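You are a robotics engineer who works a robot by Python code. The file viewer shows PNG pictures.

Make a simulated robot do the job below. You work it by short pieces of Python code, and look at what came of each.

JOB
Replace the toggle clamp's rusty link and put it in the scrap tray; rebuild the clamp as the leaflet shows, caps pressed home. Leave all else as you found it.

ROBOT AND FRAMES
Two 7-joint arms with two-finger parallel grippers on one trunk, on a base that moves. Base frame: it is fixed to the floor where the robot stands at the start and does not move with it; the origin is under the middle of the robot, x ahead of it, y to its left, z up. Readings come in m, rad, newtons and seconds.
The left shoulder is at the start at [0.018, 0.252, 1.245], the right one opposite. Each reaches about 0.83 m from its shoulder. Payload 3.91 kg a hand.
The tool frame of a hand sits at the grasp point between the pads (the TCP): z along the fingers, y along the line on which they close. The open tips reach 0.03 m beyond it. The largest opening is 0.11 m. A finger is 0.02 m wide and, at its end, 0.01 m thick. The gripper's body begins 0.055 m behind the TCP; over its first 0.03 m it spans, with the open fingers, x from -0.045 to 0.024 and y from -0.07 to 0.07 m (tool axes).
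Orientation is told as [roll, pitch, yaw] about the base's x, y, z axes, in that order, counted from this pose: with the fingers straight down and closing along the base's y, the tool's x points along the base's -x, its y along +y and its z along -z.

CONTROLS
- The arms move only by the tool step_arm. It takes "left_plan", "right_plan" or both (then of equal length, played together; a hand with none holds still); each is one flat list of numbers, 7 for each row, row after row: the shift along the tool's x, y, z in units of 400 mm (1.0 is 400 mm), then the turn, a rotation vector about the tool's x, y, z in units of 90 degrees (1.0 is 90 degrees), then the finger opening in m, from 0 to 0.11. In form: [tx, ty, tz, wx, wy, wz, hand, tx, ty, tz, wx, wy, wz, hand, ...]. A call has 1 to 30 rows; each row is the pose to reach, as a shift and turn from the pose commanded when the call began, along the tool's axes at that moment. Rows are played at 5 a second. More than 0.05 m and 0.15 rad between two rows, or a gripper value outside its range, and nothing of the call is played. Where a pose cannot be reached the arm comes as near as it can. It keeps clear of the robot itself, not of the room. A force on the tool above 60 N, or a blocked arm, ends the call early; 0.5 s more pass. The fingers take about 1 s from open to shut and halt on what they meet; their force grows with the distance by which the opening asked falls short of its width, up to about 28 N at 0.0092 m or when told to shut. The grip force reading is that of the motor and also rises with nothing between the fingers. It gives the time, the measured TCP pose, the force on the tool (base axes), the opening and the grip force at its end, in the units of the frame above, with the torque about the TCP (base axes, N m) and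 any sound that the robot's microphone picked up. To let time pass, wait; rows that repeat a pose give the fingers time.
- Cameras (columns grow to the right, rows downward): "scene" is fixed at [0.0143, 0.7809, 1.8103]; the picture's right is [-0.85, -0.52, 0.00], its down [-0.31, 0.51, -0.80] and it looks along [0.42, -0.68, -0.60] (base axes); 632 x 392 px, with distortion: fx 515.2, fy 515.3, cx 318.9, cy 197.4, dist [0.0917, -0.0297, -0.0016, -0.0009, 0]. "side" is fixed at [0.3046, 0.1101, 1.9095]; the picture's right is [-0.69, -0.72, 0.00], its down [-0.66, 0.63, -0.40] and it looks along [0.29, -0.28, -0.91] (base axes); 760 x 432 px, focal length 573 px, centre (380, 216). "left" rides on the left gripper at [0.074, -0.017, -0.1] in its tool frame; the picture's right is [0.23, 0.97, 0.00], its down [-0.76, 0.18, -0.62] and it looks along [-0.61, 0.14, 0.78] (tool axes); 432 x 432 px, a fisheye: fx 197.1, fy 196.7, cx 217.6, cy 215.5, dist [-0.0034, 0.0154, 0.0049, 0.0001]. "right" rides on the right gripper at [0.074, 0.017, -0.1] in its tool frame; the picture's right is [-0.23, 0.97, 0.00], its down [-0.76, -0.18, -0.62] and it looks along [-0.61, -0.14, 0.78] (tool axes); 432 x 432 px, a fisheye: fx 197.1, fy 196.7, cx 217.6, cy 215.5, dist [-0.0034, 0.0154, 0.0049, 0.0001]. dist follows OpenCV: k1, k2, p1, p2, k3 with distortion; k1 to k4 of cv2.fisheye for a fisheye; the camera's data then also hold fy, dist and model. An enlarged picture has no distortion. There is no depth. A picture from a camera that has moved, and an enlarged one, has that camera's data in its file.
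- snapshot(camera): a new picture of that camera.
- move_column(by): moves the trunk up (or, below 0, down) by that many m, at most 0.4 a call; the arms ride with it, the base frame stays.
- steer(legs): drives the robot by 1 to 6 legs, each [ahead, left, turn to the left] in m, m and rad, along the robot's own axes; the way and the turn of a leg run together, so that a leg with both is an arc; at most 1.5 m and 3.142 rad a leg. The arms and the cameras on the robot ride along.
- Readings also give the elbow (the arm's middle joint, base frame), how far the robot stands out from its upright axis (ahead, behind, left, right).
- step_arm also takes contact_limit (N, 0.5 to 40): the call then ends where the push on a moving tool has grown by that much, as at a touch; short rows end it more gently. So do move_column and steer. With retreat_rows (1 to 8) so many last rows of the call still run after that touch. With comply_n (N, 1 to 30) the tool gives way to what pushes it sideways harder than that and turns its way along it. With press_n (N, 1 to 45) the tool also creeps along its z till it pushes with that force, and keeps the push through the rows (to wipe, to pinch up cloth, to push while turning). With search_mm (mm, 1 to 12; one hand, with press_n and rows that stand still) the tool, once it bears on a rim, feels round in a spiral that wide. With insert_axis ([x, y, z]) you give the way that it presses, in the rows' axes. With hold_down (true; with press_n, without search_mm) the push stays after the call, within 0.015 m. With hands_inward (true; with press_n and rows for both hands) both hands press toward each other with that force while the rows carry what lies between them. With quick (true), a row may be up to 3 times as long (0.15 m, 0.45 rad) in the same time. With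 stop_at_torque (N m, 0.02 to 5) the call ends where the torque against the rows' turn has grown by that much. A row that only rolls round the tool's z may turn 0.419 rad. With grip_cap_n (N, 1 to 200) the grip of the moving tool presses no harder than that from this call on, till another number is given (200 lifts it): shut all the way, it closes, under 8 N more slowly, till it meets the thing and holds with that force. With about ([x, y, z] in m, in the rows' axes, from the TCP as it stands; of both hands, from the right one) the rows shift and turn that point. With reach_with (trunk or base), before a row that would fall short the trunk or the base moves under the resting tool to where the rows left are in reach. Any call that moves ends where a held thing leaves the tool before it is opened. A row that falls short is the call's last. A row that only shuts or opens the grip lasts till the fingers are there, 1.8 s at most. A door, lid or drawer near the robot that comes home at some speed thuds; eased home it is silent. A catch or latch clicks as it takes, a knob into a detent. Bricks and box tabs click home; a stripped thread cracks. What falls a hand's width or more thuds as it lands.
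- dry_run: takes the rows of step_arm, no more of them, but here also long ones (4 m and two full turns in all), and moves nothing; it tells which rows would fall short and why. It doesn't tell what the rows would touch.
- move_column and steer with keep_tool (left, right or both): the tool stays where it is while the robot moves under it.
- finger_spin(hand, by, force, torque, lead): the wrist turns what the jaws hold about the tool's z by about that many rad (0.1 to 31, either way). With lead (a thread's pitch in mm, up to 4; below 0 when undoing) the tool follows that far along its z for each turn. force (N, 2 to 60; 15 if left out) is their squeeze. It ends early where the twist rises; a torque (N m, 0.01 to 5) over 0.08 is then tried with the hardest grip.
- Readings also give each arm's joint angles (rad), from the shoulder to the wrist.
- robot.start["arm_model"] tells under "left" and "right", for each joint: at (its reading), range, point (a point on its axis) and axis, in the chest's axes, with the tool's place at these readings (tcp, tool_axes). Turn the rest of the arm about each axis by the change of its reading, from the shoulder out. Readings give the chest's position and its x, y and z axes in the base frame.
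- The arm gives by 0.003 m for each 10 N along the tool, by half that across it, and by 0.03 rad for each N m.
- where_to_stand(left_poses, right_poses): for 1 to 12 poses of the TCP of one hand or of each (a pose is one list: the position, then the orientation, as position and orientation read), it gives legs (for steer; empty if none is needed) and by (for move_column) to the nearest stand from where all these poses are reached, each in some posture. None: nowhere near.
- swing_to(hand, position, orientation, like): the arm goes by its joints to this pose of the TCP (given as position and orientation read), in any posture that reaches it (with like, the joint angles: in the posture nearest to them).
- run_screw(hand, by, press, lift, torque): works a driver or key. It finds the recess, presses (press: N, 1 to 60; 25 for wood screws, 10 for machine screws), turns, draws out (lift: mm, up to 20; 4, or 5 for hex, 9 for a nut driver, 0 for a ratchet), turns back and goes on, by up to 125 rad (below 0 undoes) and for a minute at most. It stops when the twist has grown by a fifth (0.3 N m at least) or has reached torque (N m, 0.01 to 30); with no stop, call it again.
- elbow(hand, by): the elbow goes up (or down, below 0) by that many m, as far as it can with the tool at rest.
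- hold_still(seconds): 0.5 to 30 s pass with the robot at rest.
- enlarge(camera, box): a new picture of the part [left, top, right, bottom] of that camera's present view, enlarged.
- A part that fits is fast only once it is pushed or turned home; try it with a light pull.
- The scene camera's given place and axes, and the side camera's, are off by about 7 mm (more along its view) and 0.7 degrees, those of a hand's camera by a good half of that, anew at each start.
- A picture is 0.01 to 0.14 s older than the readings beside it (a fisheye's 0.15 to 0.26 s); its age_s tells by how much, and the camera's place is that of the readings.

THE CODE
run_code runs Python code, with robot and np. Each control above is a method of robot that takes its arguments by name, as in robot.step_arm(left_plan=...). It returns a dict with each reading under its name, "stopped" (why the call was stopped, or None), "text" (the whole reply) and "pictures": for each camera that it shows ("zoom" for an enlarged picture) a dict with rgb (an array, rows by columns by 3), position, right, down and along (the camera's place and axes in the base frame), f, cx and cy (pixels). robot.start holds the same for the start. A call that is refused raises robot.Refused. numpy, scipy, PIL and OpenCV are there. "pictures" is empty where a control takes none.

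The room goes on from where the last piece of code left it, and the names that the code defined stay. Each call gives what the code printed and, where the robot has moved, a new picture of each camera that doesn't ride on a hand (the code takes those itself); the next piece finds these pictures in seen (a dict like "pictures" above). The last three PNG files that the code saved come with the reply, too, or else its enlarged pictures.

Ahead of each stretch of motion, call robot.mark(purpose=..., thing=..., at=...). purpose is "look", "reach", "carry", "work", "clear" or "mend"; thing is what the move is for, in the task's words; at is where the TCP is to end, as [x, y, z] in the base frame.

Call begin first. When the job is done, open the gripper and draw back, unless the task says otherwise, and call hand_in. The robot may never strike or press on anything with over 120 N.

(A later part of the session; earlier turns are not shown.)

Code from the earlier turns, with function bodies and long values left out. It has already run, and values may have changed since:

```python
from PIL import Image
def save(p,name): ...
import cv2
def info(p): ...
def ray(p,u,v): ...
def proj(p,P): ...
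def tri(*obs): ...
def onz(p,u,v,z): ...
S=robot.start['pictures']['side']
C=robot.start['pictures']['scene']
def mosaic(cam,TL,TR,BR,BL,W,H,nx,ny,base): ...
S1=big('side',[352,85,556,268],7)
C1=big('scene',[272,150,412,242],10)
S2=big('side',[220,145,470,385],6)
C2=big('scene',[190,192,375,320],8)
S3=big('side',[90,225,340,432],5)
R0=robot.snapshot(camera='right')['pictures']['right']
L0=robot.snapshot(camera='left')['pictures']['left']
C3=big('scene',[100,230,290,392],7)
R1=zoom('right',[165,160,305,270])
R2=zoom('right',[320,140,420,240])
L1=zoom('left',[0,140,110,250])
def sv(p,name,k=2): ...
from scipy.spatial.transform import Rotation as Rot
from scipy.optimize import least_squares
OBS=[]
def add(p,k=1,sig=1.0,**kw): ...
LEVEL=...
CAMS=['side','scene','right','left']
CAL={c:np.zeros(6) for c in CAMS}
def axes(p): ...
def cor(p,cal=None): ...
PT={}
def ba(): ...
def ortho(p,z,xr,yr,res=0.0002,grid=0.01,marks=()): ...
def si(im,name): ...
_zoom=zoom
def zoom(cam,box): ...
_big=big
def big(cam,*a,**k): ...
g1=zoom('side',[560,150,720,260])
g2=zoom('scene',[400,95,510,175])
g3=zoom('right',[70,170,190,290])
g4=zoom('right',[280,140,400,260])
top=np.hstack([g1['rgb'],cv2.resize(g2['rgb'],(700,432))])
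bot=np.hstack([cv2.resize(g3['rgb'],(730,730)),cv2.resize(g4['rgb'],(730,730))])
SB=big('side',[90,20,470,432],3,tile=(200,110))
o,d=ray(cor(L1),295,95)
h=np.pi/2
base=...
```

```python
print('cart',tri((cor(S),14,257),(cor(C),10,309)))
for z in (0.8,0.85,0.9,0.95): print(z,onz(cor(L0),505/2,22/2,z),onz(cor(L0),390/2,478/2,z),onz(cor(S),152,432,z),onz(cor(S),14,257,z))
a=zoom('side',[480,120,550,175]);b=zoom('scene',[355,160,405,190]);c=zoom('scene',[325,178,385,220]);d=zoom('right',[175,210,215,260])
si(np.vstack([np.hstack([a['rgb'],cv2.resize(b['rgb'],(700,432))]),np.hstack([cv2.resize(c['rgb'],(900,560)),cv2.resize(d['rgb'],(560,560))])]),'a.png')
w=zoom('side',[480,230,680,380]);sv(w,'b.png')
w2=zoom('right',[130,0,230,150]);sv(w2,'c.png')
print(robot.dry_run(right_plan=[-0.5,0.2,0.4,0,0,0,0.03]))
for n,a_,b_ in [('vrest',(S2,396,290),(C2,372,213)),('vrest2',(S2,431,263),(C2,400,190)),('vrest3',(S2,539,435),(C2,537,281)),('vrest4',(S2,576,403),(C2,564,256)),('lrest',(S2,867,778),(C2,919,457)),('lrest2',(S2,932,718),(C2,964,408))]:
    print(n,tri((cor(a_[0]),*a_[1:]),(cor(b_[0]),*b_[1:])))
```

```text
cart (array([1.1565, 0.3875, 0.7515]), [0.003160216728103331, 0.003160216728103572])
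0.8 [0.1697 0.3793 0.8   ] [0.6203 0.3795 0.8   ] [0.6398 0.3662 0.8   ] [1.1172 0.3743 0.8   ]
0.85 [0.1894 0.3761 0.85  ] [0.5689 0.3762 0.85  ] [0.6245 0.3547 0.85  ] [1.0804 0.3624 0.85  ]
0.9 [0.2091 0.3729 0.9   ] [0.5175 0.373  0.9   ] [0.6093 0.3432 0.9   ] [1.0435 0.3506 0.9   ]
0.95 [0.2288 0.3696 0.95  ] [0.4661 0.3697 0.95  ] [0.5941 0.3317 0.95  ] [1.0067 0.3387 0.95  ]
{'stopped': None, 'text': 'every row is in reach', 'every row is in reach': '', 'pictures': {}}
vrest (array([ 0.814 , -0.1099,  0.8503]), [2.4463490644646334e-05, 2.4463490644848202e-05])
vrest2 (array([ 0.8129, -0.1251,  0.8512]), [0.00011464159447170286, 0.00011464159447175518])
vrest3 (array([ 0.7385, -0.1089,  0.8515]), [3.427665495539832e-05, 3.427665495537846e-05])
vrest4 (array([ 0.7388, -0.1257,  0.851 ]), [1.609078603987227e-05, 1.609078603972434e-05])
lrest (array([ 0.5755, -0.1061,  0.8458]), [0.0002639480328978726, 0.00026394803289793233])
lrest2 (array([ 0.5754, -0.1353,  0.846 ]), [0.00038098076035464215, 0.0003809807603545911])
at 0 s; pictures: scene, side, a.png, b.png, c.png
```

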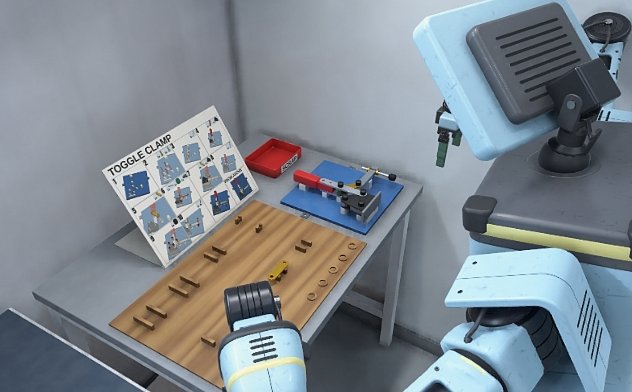

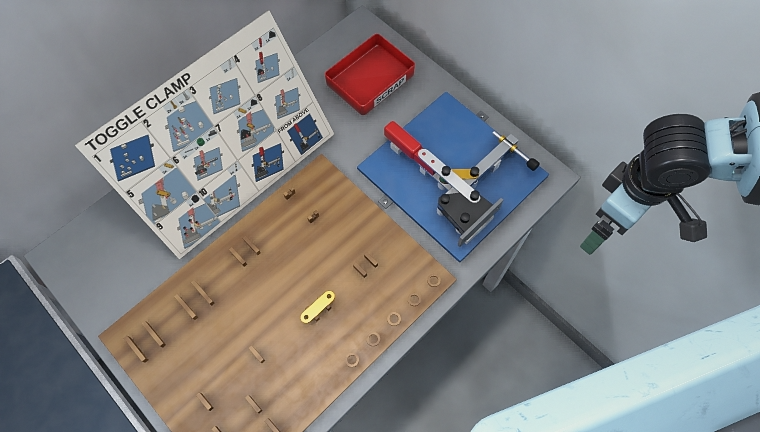

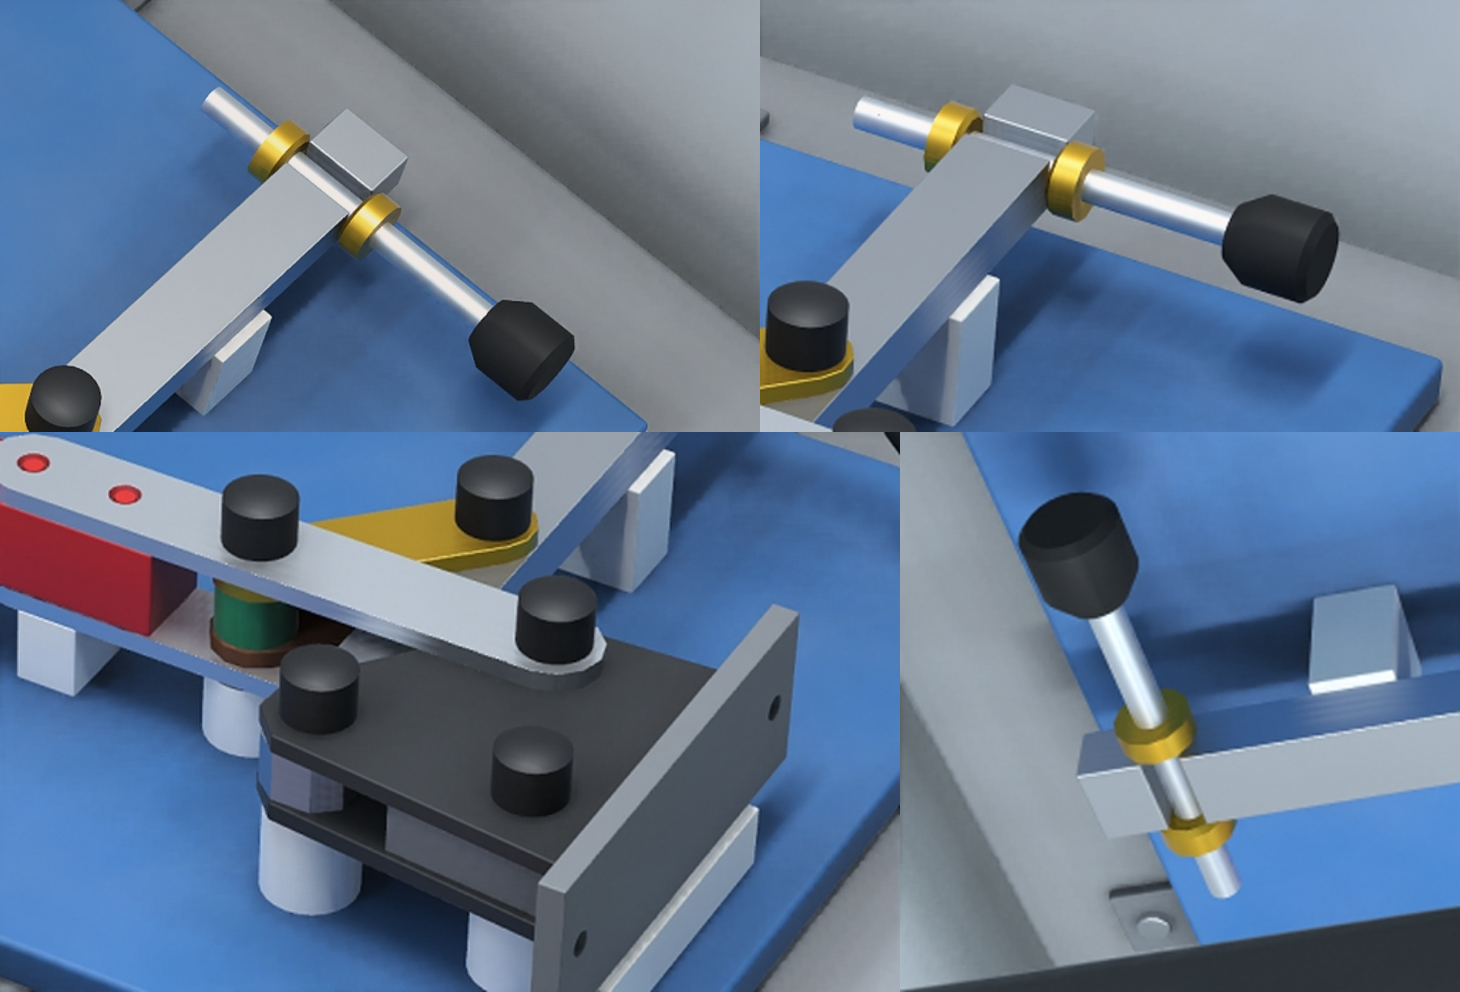

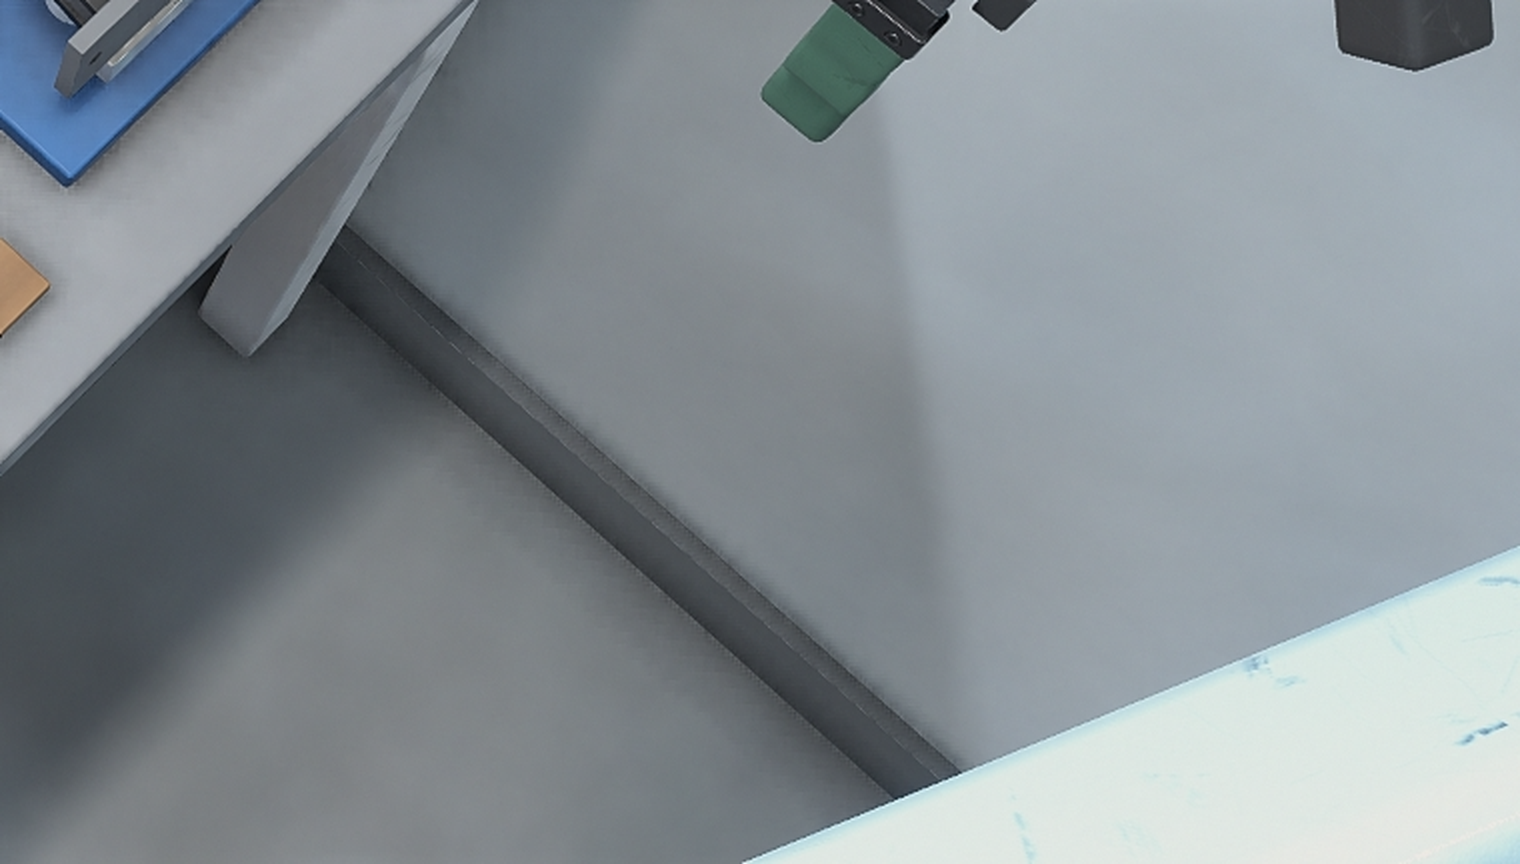

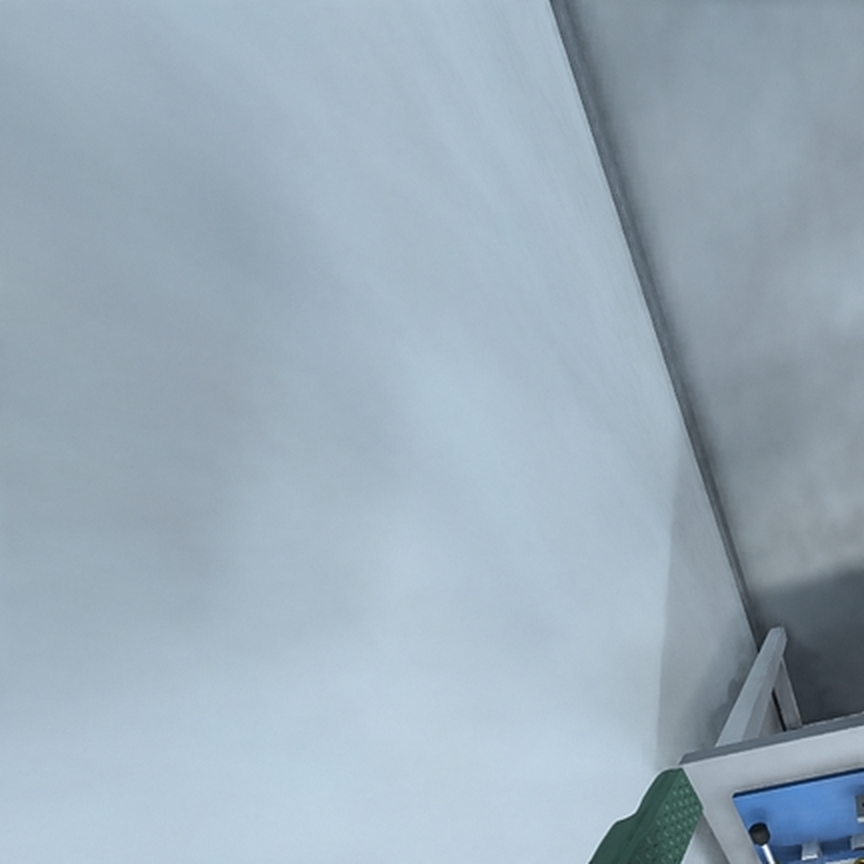

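```python
ST={'r':robot.start}
R0T=np.diag([-1.,1,-1])
def RM(o): return Rot.from_euler('xyz',o).as_matrix()@R0T
def ORI(R): return Rot.from_matrix(R@R0T).as_euler('xyz')
LOG=[]
def rep(r,tag=''):
    ST['r']=r;LOG.append(r['text'])
    extra={k:v for k,v in r.items() if k not in robot.start and k!='pictures'}
    print(tag,'t',r['time_s'],'p',r['right_position'],'o',r['right_orientation'],'F',r['right_force'],'T',r['right_ft_torque'],'w',r['right_width'],'gf',r['right_finger_force'],'stop',r['stopped'],extra)
    return r
robot.mark(purpose='reach',thing='toggle clamp',at=[0.532,-0.317,1.01])
r=rep(robot.steer(legs=[[0.225,0.075,0.0]]));print(r['text'])
if r['stopped'] is None:
    r=rep(robot.move_column(by=-0.1));print(r['text'])
```

```text
t 2.2 p [0.5324, -0.3185, 1.1111] o [-0.001, 0.001, -0.003] F [0.1, 0.2, -0.4] T [-0.01, 0.03, 0.01] w 0.11 gf 0.1 stop None {}
time_s: 2.2
left_position: [0.5979, 0.45, 1.0111]
left_orientation: [-0.002, 0.001, -0.003]
left_force: [0.7, -0.3, 0.2]
left_ft_torque: [0.01, 0.01, 0.01]
left_width: 0.1102
left_finger_force: 0.1
left_joint angles: [1.201, 1.285, -1.056, 2.08, -1.721, 1.616, -2.389]
left_elbow: [0.3553, 0.638, 1.1913]
right_position: [0.5324, -0.3185, 1.1111]
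right_orientation: [-0.001, 0.001, -0.003]
right_force: [0.1, 0.2, -0.4]
right_ft_torque: [-0.01, 0.03, 0.01]
right_width: 0.11
right_finger_force: 0.1
right_joint angles: [0.133, 1.979, 0.049, 2.265, 1.878, -1.297, 0.677]
right_elbow: [0.2815, -0.4814, 1.3761]
trunk travel left (down, up): [-0.497, 0.017]
robot x, y, heading: [0.2224, 0.0748, -0.009]
stands out: [0.424, 0.28, 0.638, 0.637]
chest position: [0.225, 0.0741, 1.2484]
chest axes: [[0.9802, -0.003, -0.1978], [0.003, 1.0, -0.0002], [0.1978, -0.0004, 0.9803]]
 t 4.0 p [0.5325, -0.3185, 1.0115] o [-0.003, 0.001, -0.003] F [0.4, -0.1, -0.6] T [0.01, 0.0, 0.02] w 0.11 gf 0.0 stop None {}
time_s: 4.0
left_position: [0.5986, 0.4498, 0.9136]
left_orientation: [-0.004, 0.003, -0.003]
left_force: [0.5, 0.0, -0.3]
left_ft_torque: [-0.02, -0.02, -0.05]
left_width: 0.1102
left_finger_force: 0.0
left_joint angles: [1.07, 1.351, -0.614, 2.244, -1.714, 1.681, -2.351]
left_elbow: [0.361, 0.6476, 1.0728]
right_position: [0.5325, -0.3185, 1.0115]
right_orientation: [-0.003, 0.001, -0.003]
right_force: [0.4, -0.1, -0.6]
right_ft_torque: [0.01, 0.0, 0.02]
right_width: 0.11
right_finger_force: 0.0
right_joint angles: [0.777, 1.965, -0.236, 2.4, 1.892, -1.356, 0.689]
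right_elbow: [0.2817, -0.4891, 1.2596]
trunk travel left (down, up): [-0.397, 0.117]
robot x, y, heading: [0.2227, 0.0749, -0.009]
stands out: [0.424, 0.292, 0.648, 0.642]
chest position: [0.2732, 0.0748, 1.142]
chest axes: [[0.8906, -0.0027, -0.4548], [0.003, 1.0, 0.0], [0.4548, -0.0014, 0.8906]]
at 4 s; pictures: scene, side
```

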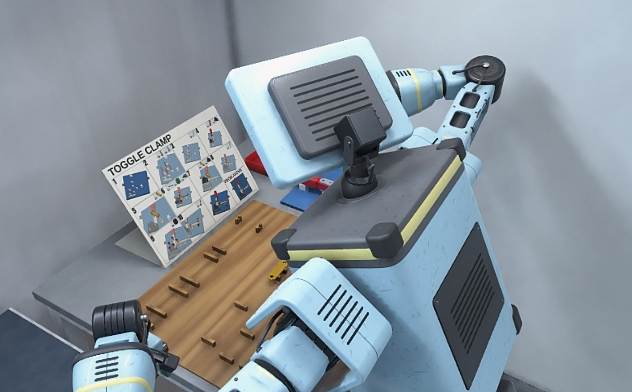

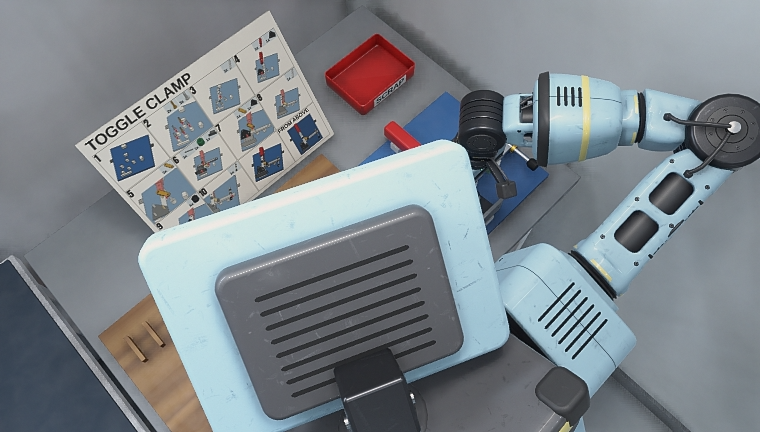

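```python
def snap(cam='right'):
    p=robot.snapshot(camera=cam)['pictures'][cam];p['cam']=cam;return p
def hview(z,xr,yr,res=0.0002,tile=0.06,cam='right'):
    base=snap(cam);q=cor(base)
    H=int(round((xr[1]-xr[0])/res));W=int(round((yr[1]-yr[0])/res))
    xs=xr[1]-(np.arange(H)+.5)*res;ys=yr[1]-(np.arange(W)+.5)*res
    out=np.zeros((H,W,3),np.uint8)
    ny=int(np.ceil(H*res/tile-1e-6));nx=int(np.ceil(W*res/tile-1e-6))
    for i in range(nx):
        for j in range(ny):
            a,b,c,d=j*H//ny,(j+1)*H//ny,i*W//nx,(i+1)*W//nx
            Y,X=np.meshgrid(ys[c:d],xs[a:b]);P=np.stack([X,Y,np.full_like(X,z)],-1)
            uv=proj(q,P[::4,::4]).reshape(-1,2)
            hh,ww=base['rgb'].shape[:2]
            box=[max(0,uv[:,0].min()-2),max(0,uv[:,1].min()-2),min(ww,uv[:,0].max()+2),min(hh,uv[:,1].max()+2)]
            uv0=(proj(q,P)-.5).astype(np.float32)
            t=cv2.remap(np.asarray(base['rgb']).astype(np.uint8),uv0[...,0],uv0[...,1],cv2.INTER_CUBIC)
            try:
                zz=zoom(cam,box); uv=(proj(cor(zz),P)-.5).astype(np.float32)
                t2=cv2.remap(np.asarray(zz['rgb']).astype(np.uint8),uv[...,0],uv[...,1],cv2.INTER_CUBIC,borderMode=cv2.BORDER_REPLICATE)
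                ok=(uv[...,0]>=0)&(uv[...,1]>=0)&(uv[...,0]<=zz['rgb'].shape[1]-1)&(uv[...,1]<=zz['rgb'].shape[0]-1)
                t[ok]=t2[ok]
            except robot.Refused as e: pass
            out[a:b,c:d]=t
    pin={k:base[k] for k in('position','right','down','along','cam')};pin.update(f=1000.,cx=0.,cy=0.)
    return dict(rgb=out,z=z,xr=xr,yr=yr,res=res,pin=pin,q=cor(pin),r=ST['r'])
def v2w(V,u,v): return np.array([V['xr'][1]-v*V['res'],V['yr'][1]-u*V['res'],V['z']])
def vobs(V,u,v): return tuple(proj(V['q'],v2w(V,u,v)))
def vz(V,u,v,z): return onz(cor(V['pin']),*vobs(V,u,v),z)
def w2v(V,P):
    P=np.asarray(P,float);uv=proj(cor(V['pin']),P)/1000.;q=V['q']
    d=uv[...,:1]*q['right']+uv[...,1:]*q['down']+q['along'];X=q['position']+d*((V['z']-q['position'][2])/d[...,2:])
    return np.stack([(V['yr'][1]-X[...,1])/V['res'],(V['xr'][1]-X[...,0])/V['res']],-1)
def vadd(V,sig=1.0,**kw):
    for n,(u,v) in kw.items(): OBS.append((V['pin'],*vobs(V,u,v),n,sig))
def circ(x,y,z,r): 
    t=np.linspace(0,2*np.pi,49);return np.stack([x+r*np.cos(t),y+r*np.sin(t),z+0*t],-1)
def show(V,name,lines=(),grid=0.01):
    im=V['rgb'].copy();xr,yr,res=V['xr'],V['yr'],V['res']
    if grid:
        for x in np.arange(np.ceil(xr[0]/grid)*grid,xr[1],grid):
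            v=int((xr[1]-x)/res);cv2.line(im,(0,v),(12,v),(0,255,0),1);cv2.putText(im,'%d'%round(x*1000),(14,v+4),0,0.4,(255,255,0),1)
        for y in np.arange(np.ceil(yr[0]/grid)*grid,yr[1],grid):
            u=int((yr[1]-y)/res);cv2.line(im,(u,0),(u,10),(0,255,0),1);cv2.putText(im,'%d'%round(y*1000),(u-18,22),0,0.4,(255,255,0),1)
    for l in lines:
        uv=w2v(V,l)-.5;cv2.polylines(im,[np.round(uv*16).astype(np.int32)],False,(255,0,255),1,cv2.LINE_AA,4)
    if name: si(im,name)
    return im
V1=hview(0.8866,(0.45,0.67),(-0.55,-0.24));show(V1,'a.png')
sv(snap(),'b.png')
```

```text
at 4 s; pictures: a.png, b.png
```

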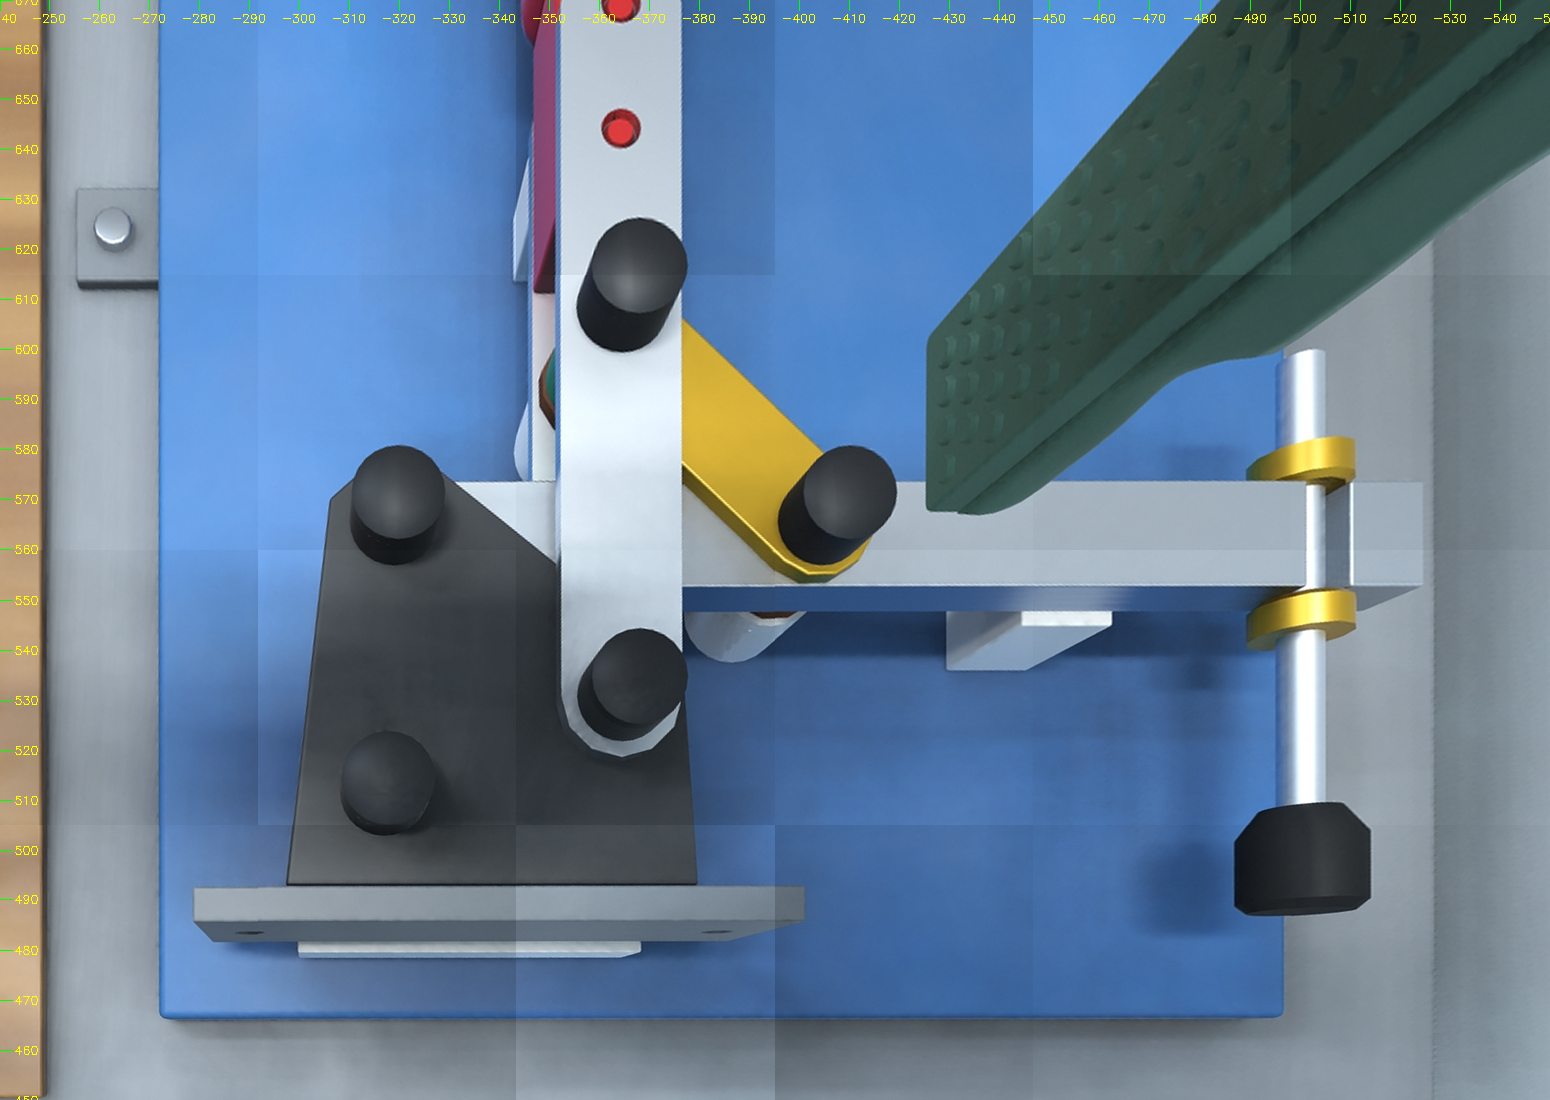

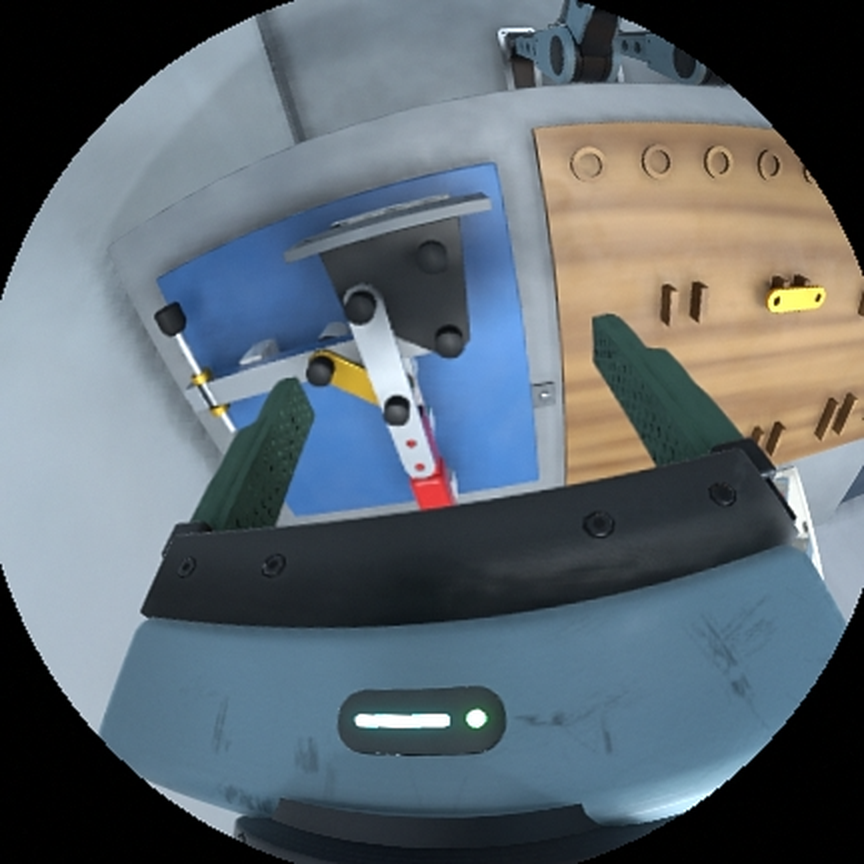

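```python
vadd(V1,0.8,bL=(113.5,226),h2=(621,128),be1=(1423,482),be2=(1423,585),f1=(805,886.5),f2=(805,919),f3=(193,888),f4=(193,921),fh1=(716.5,931.5),fh2=(249.5,932.5))
vadd(V1,1.5,pNL=(159,1016),pNR=(1284,1014))
s=ba();print(CAL)
def tool(r=None):
    r=r or ST['r'];return np.array(r['right_position']),RM(r['right_orientation'])
def pads(r=None,w=None):
    r=r or ST['r'];p,R=tool(r);w=w or r['right_width'];out=[]
    for sg in(-1,1):
        Q=np.array([[.01,sg*w/2,0],[.01,sg*w/2,.03],[-.01,sg*w/2,.03],[-.01,sg*w/2,0]]);out.append(p+Q@R.T)
    return out
Vf=hview(1.0115-0.03,(0.51,0.57),(-0.40,-0.24),0.0001,0.04);show(Vf,'a.png',pads())
V2=hview(0.846,(0.44,0.84),(-0.26,0.08),0.0003,0.08);show(V2,'b.png',grid=0.02)
```

```text
rms 0.5161842172631083 []
{'side': array([-0.0006,  0.0041,  0.0026,  0.0043,  0.0024,  0.0114]), 'scene': array([-0.0039,  0.0021,  0.004 ,  0.0018,  0.0212,  0.005 ]), 'right': array([-0.0012,  0.0004,  0.0015,  0.0016, -0.0043,  0.0026]), 'left': array([ 0.0003,  0.0003, -0.0045,  0.0006, -0.0057,  0.0017])}
at 4 s; pictures: a.png, b.png
```

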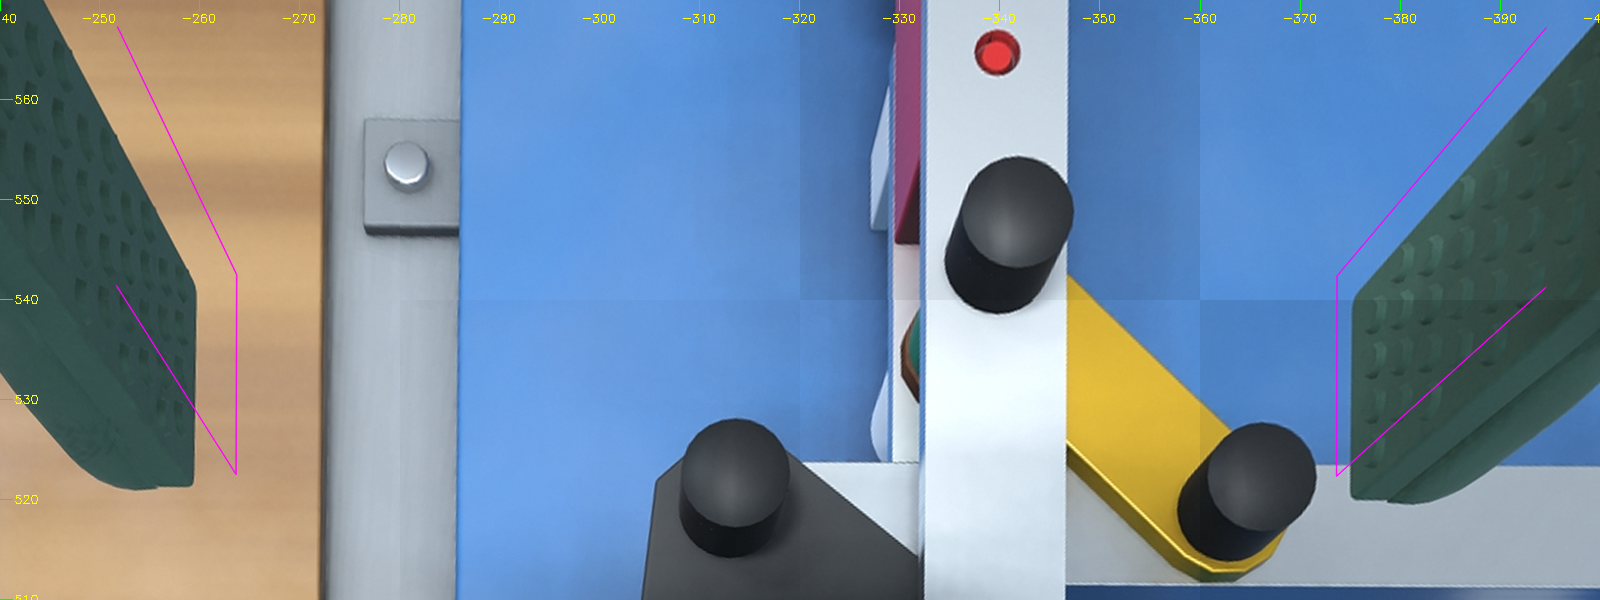

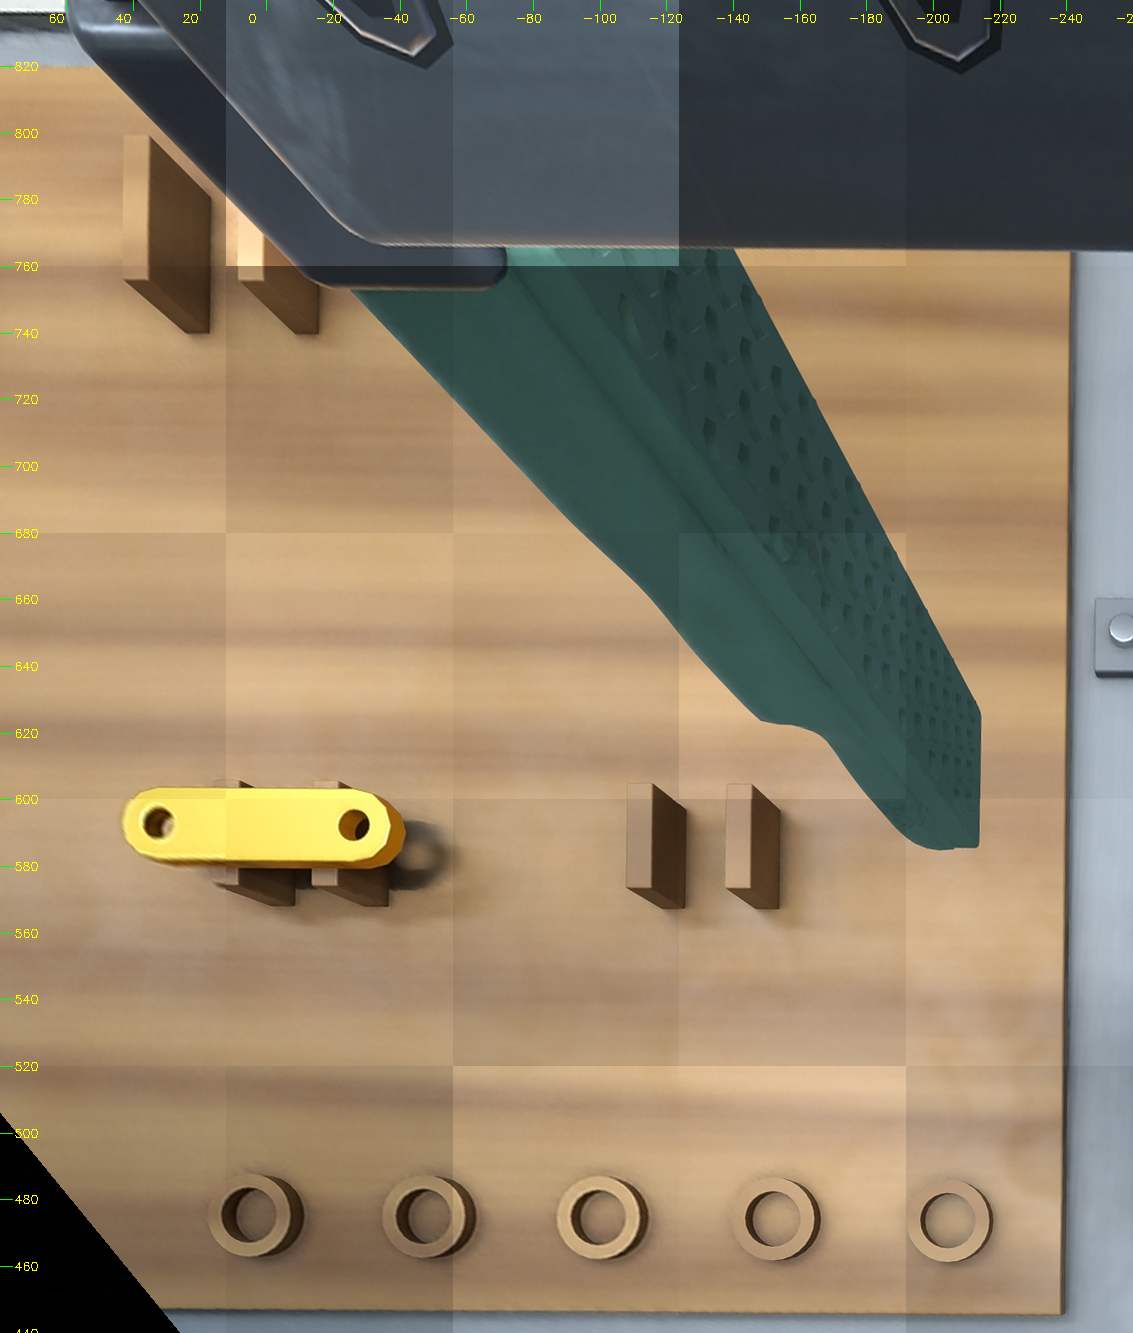

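```python
vadd(V2,1.0,n1=(354,825),n2=(159,823),r1=(948,1220),r2=(773,1218.5),r3=(599,1217),r4=(424,1216),r5=(249,1215),wNR=(1061,1313))
from scipy.spatial.transform import Slerp
from scipy.ndimage import gaussian_filter1d
G={'w':0.11}
def rows_from(poses,ref=None):
    p0,R0_=ref or tool();out=[]
    for p,R,w in poses:
        out+=list(R0_.T@(np.array(p)-p0)/0.4)+list(Rot.from_matrix(R0_.T@R).as_rotvec()/(np.pi/2))+[float(np.clip(w,0,0.11))]
    return [float(x) for x in out]
def plan(pts,ori=None,w=None,v=0.2,acc=0.35,blend=0.025,span=(0,1),wspan=None,ref=None):
    """smooth path from the present pose through pts (corners rounded); turn within span, fingers within wspan (fractions of the way)"""
    p0,R0_=ref or tool();P=[p0]+[np.array(p,float) for p in pts];D=[P[0]]
    for i in range(1,len(P)-1):
        a,b=P[i]-P[i-1],P[i+1]-P[i];la,lb=np.linalg.norm(a),np.linalg.norm(b)
        da=min(blend,la/2);db=min(blend,lb/2)
        A,B=P[i]-a/la*da,P[i]+b/lb*db
        D+=[(1-t)**2*A+2*t*(1-t)*P[i]+t*t*B for t in np.linspace(0,1,12)]
    D=np.array(D+[P[-1]]);s=np.r_[0,np.cumsum(np.linalg.norm(np.diff(D,axis=0),axis=1))];Lg=max(s[-1],1e-6)
    R1_=R0_ if ori is None else RM(ori);rv=Rot.from_matrix(R0_.T@R1_).as_rotvec()
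    w0=G['w'];w1=w0 if w is None else w;wspan=wspan or span
    T=max(Lg/v*1.4,np.sqrt(4.9*Lg/acc));n=max(2,int(np.ceil(T*5)))
    while True:
        u=(1-np.cos(np.pi*np.arange(0,n+1)/n))/2
        k=np.clip((u-span[0])/(span[1]-span[0]),0,1)
        if (np.diff(u).max()*Lg<0.049 and np.diff(k).max()*np.linalg.norm(rv)<0.145) or n>=60: break
        n+=1
    kw=np.clip((u-wspan[0])/(wspan[1]-wspan[0]),0,1)
    ws=w0+(w1-w0)*kw
    ws=np.where(np.abs(ws-w1)<0.004,w1,np.where(np.abs(ws-w0)<0.004,w0,ws)) if abs(w1-w0)>=0.008 else np.where(kw>0.3,w1,w0)
    return [(np.array([np.interp(ui*Lg,s,D[:,j]) for j in range(3)]),R0_@Rot.from_rotvec(rv*ki).as_matrix(),wi) for ui,ki,wi in zip(u[1:],k[1:],ws[1:])]
def play(poses,tag='',ref=None,**kw):
    r=robot.step_arm(right_plan=rows_from(poses,ref),**kw);G['w']=poses[-1][2];return rep(r,tag)
def go(pts,tag='',**kw): return play(plan(pts,**kw),tag)
def dry(pts,**kw):
    ps=plan(pts,**kw);print(len(ps),robot.dry_run(right_plan=rows_from(ps))['text'])
robot.mark(purpose='reach',thing='cap',at=[0.513,-0.317,0.942])
r=go([[0.513,-0.317,0.942]],ori=[0,0,0],w=0.034,acc=0.2)
print(r['text'])
Vf2=hview(r['right_position'][2]-0.03,(0.48,0.55),(-0.37,-0.27),0.0001,0.04);show(Vf2,'a.png',pads())
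V3=hview(0.8866,(0.45,0.67),(-0.55,-0.24));show(V3,'b.png')
```

```text
t 5.8 p [0.5129, -0.3167, 0.9433] o [0.0, 0.001, -0.004] F [0.6, -0.4, 0.6] T [-0.01, 0.02, 0.0] w 0.0342 gf 0.0 stop None {"right joints allow a turn about the tool's z of": [2.269, -3.665]}
time_s: 5.8
left_position: [0.5978, 0.4497, 0.913]
left_orientation: [0.0, 0.003, -0.004]
left_force: [0.0, -0.6, -0.6]
left_ft_torque: [0.01, 0.01, -0.03]
left_width: 0.1102
left_finger_force: 0.0
left_joint angles: [1.07, 1.351, -0.616, 2.243, -1.714, 1.679, -2.351]
left_elbow: [0.3656, 0.6481, 1.0738]
right_position: [0.5129, -0.3167, 0.9433]
right_orientation: [0.0, 0.001, -0.004]
right_force: [0.6, -0.4, 0.6]
right_ft_torque: [-0.01, 0.02, 0.0]
right_width: 0.0342
right_finger_force: 0.0
right_joint angles: [0.749, 1.941, -0.466, 2.489, 1.663, -1.189, 0.766]
right_elbow: [0.2854, -0.4933, 1.2467]
right joints allow a turn about the tool's z of: [2.269, -3.665]
trunk travel left (down, up): [-0.397, 0.117]
robot x, y, heading: [0.2227, 0.0749, -0.009]
stands out: [0.424, 0.292, 0.648, 0.646]
chest position: [0.2732, 0.0747, 1.142]
chest axes: [[0.8906, -0.0027, -0.4548], [0.003, 1.0, 0.0], [0.4548, -0.0014, 0.8906]]
at 6 s; pictures: scene, side, a.png, b.png
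```

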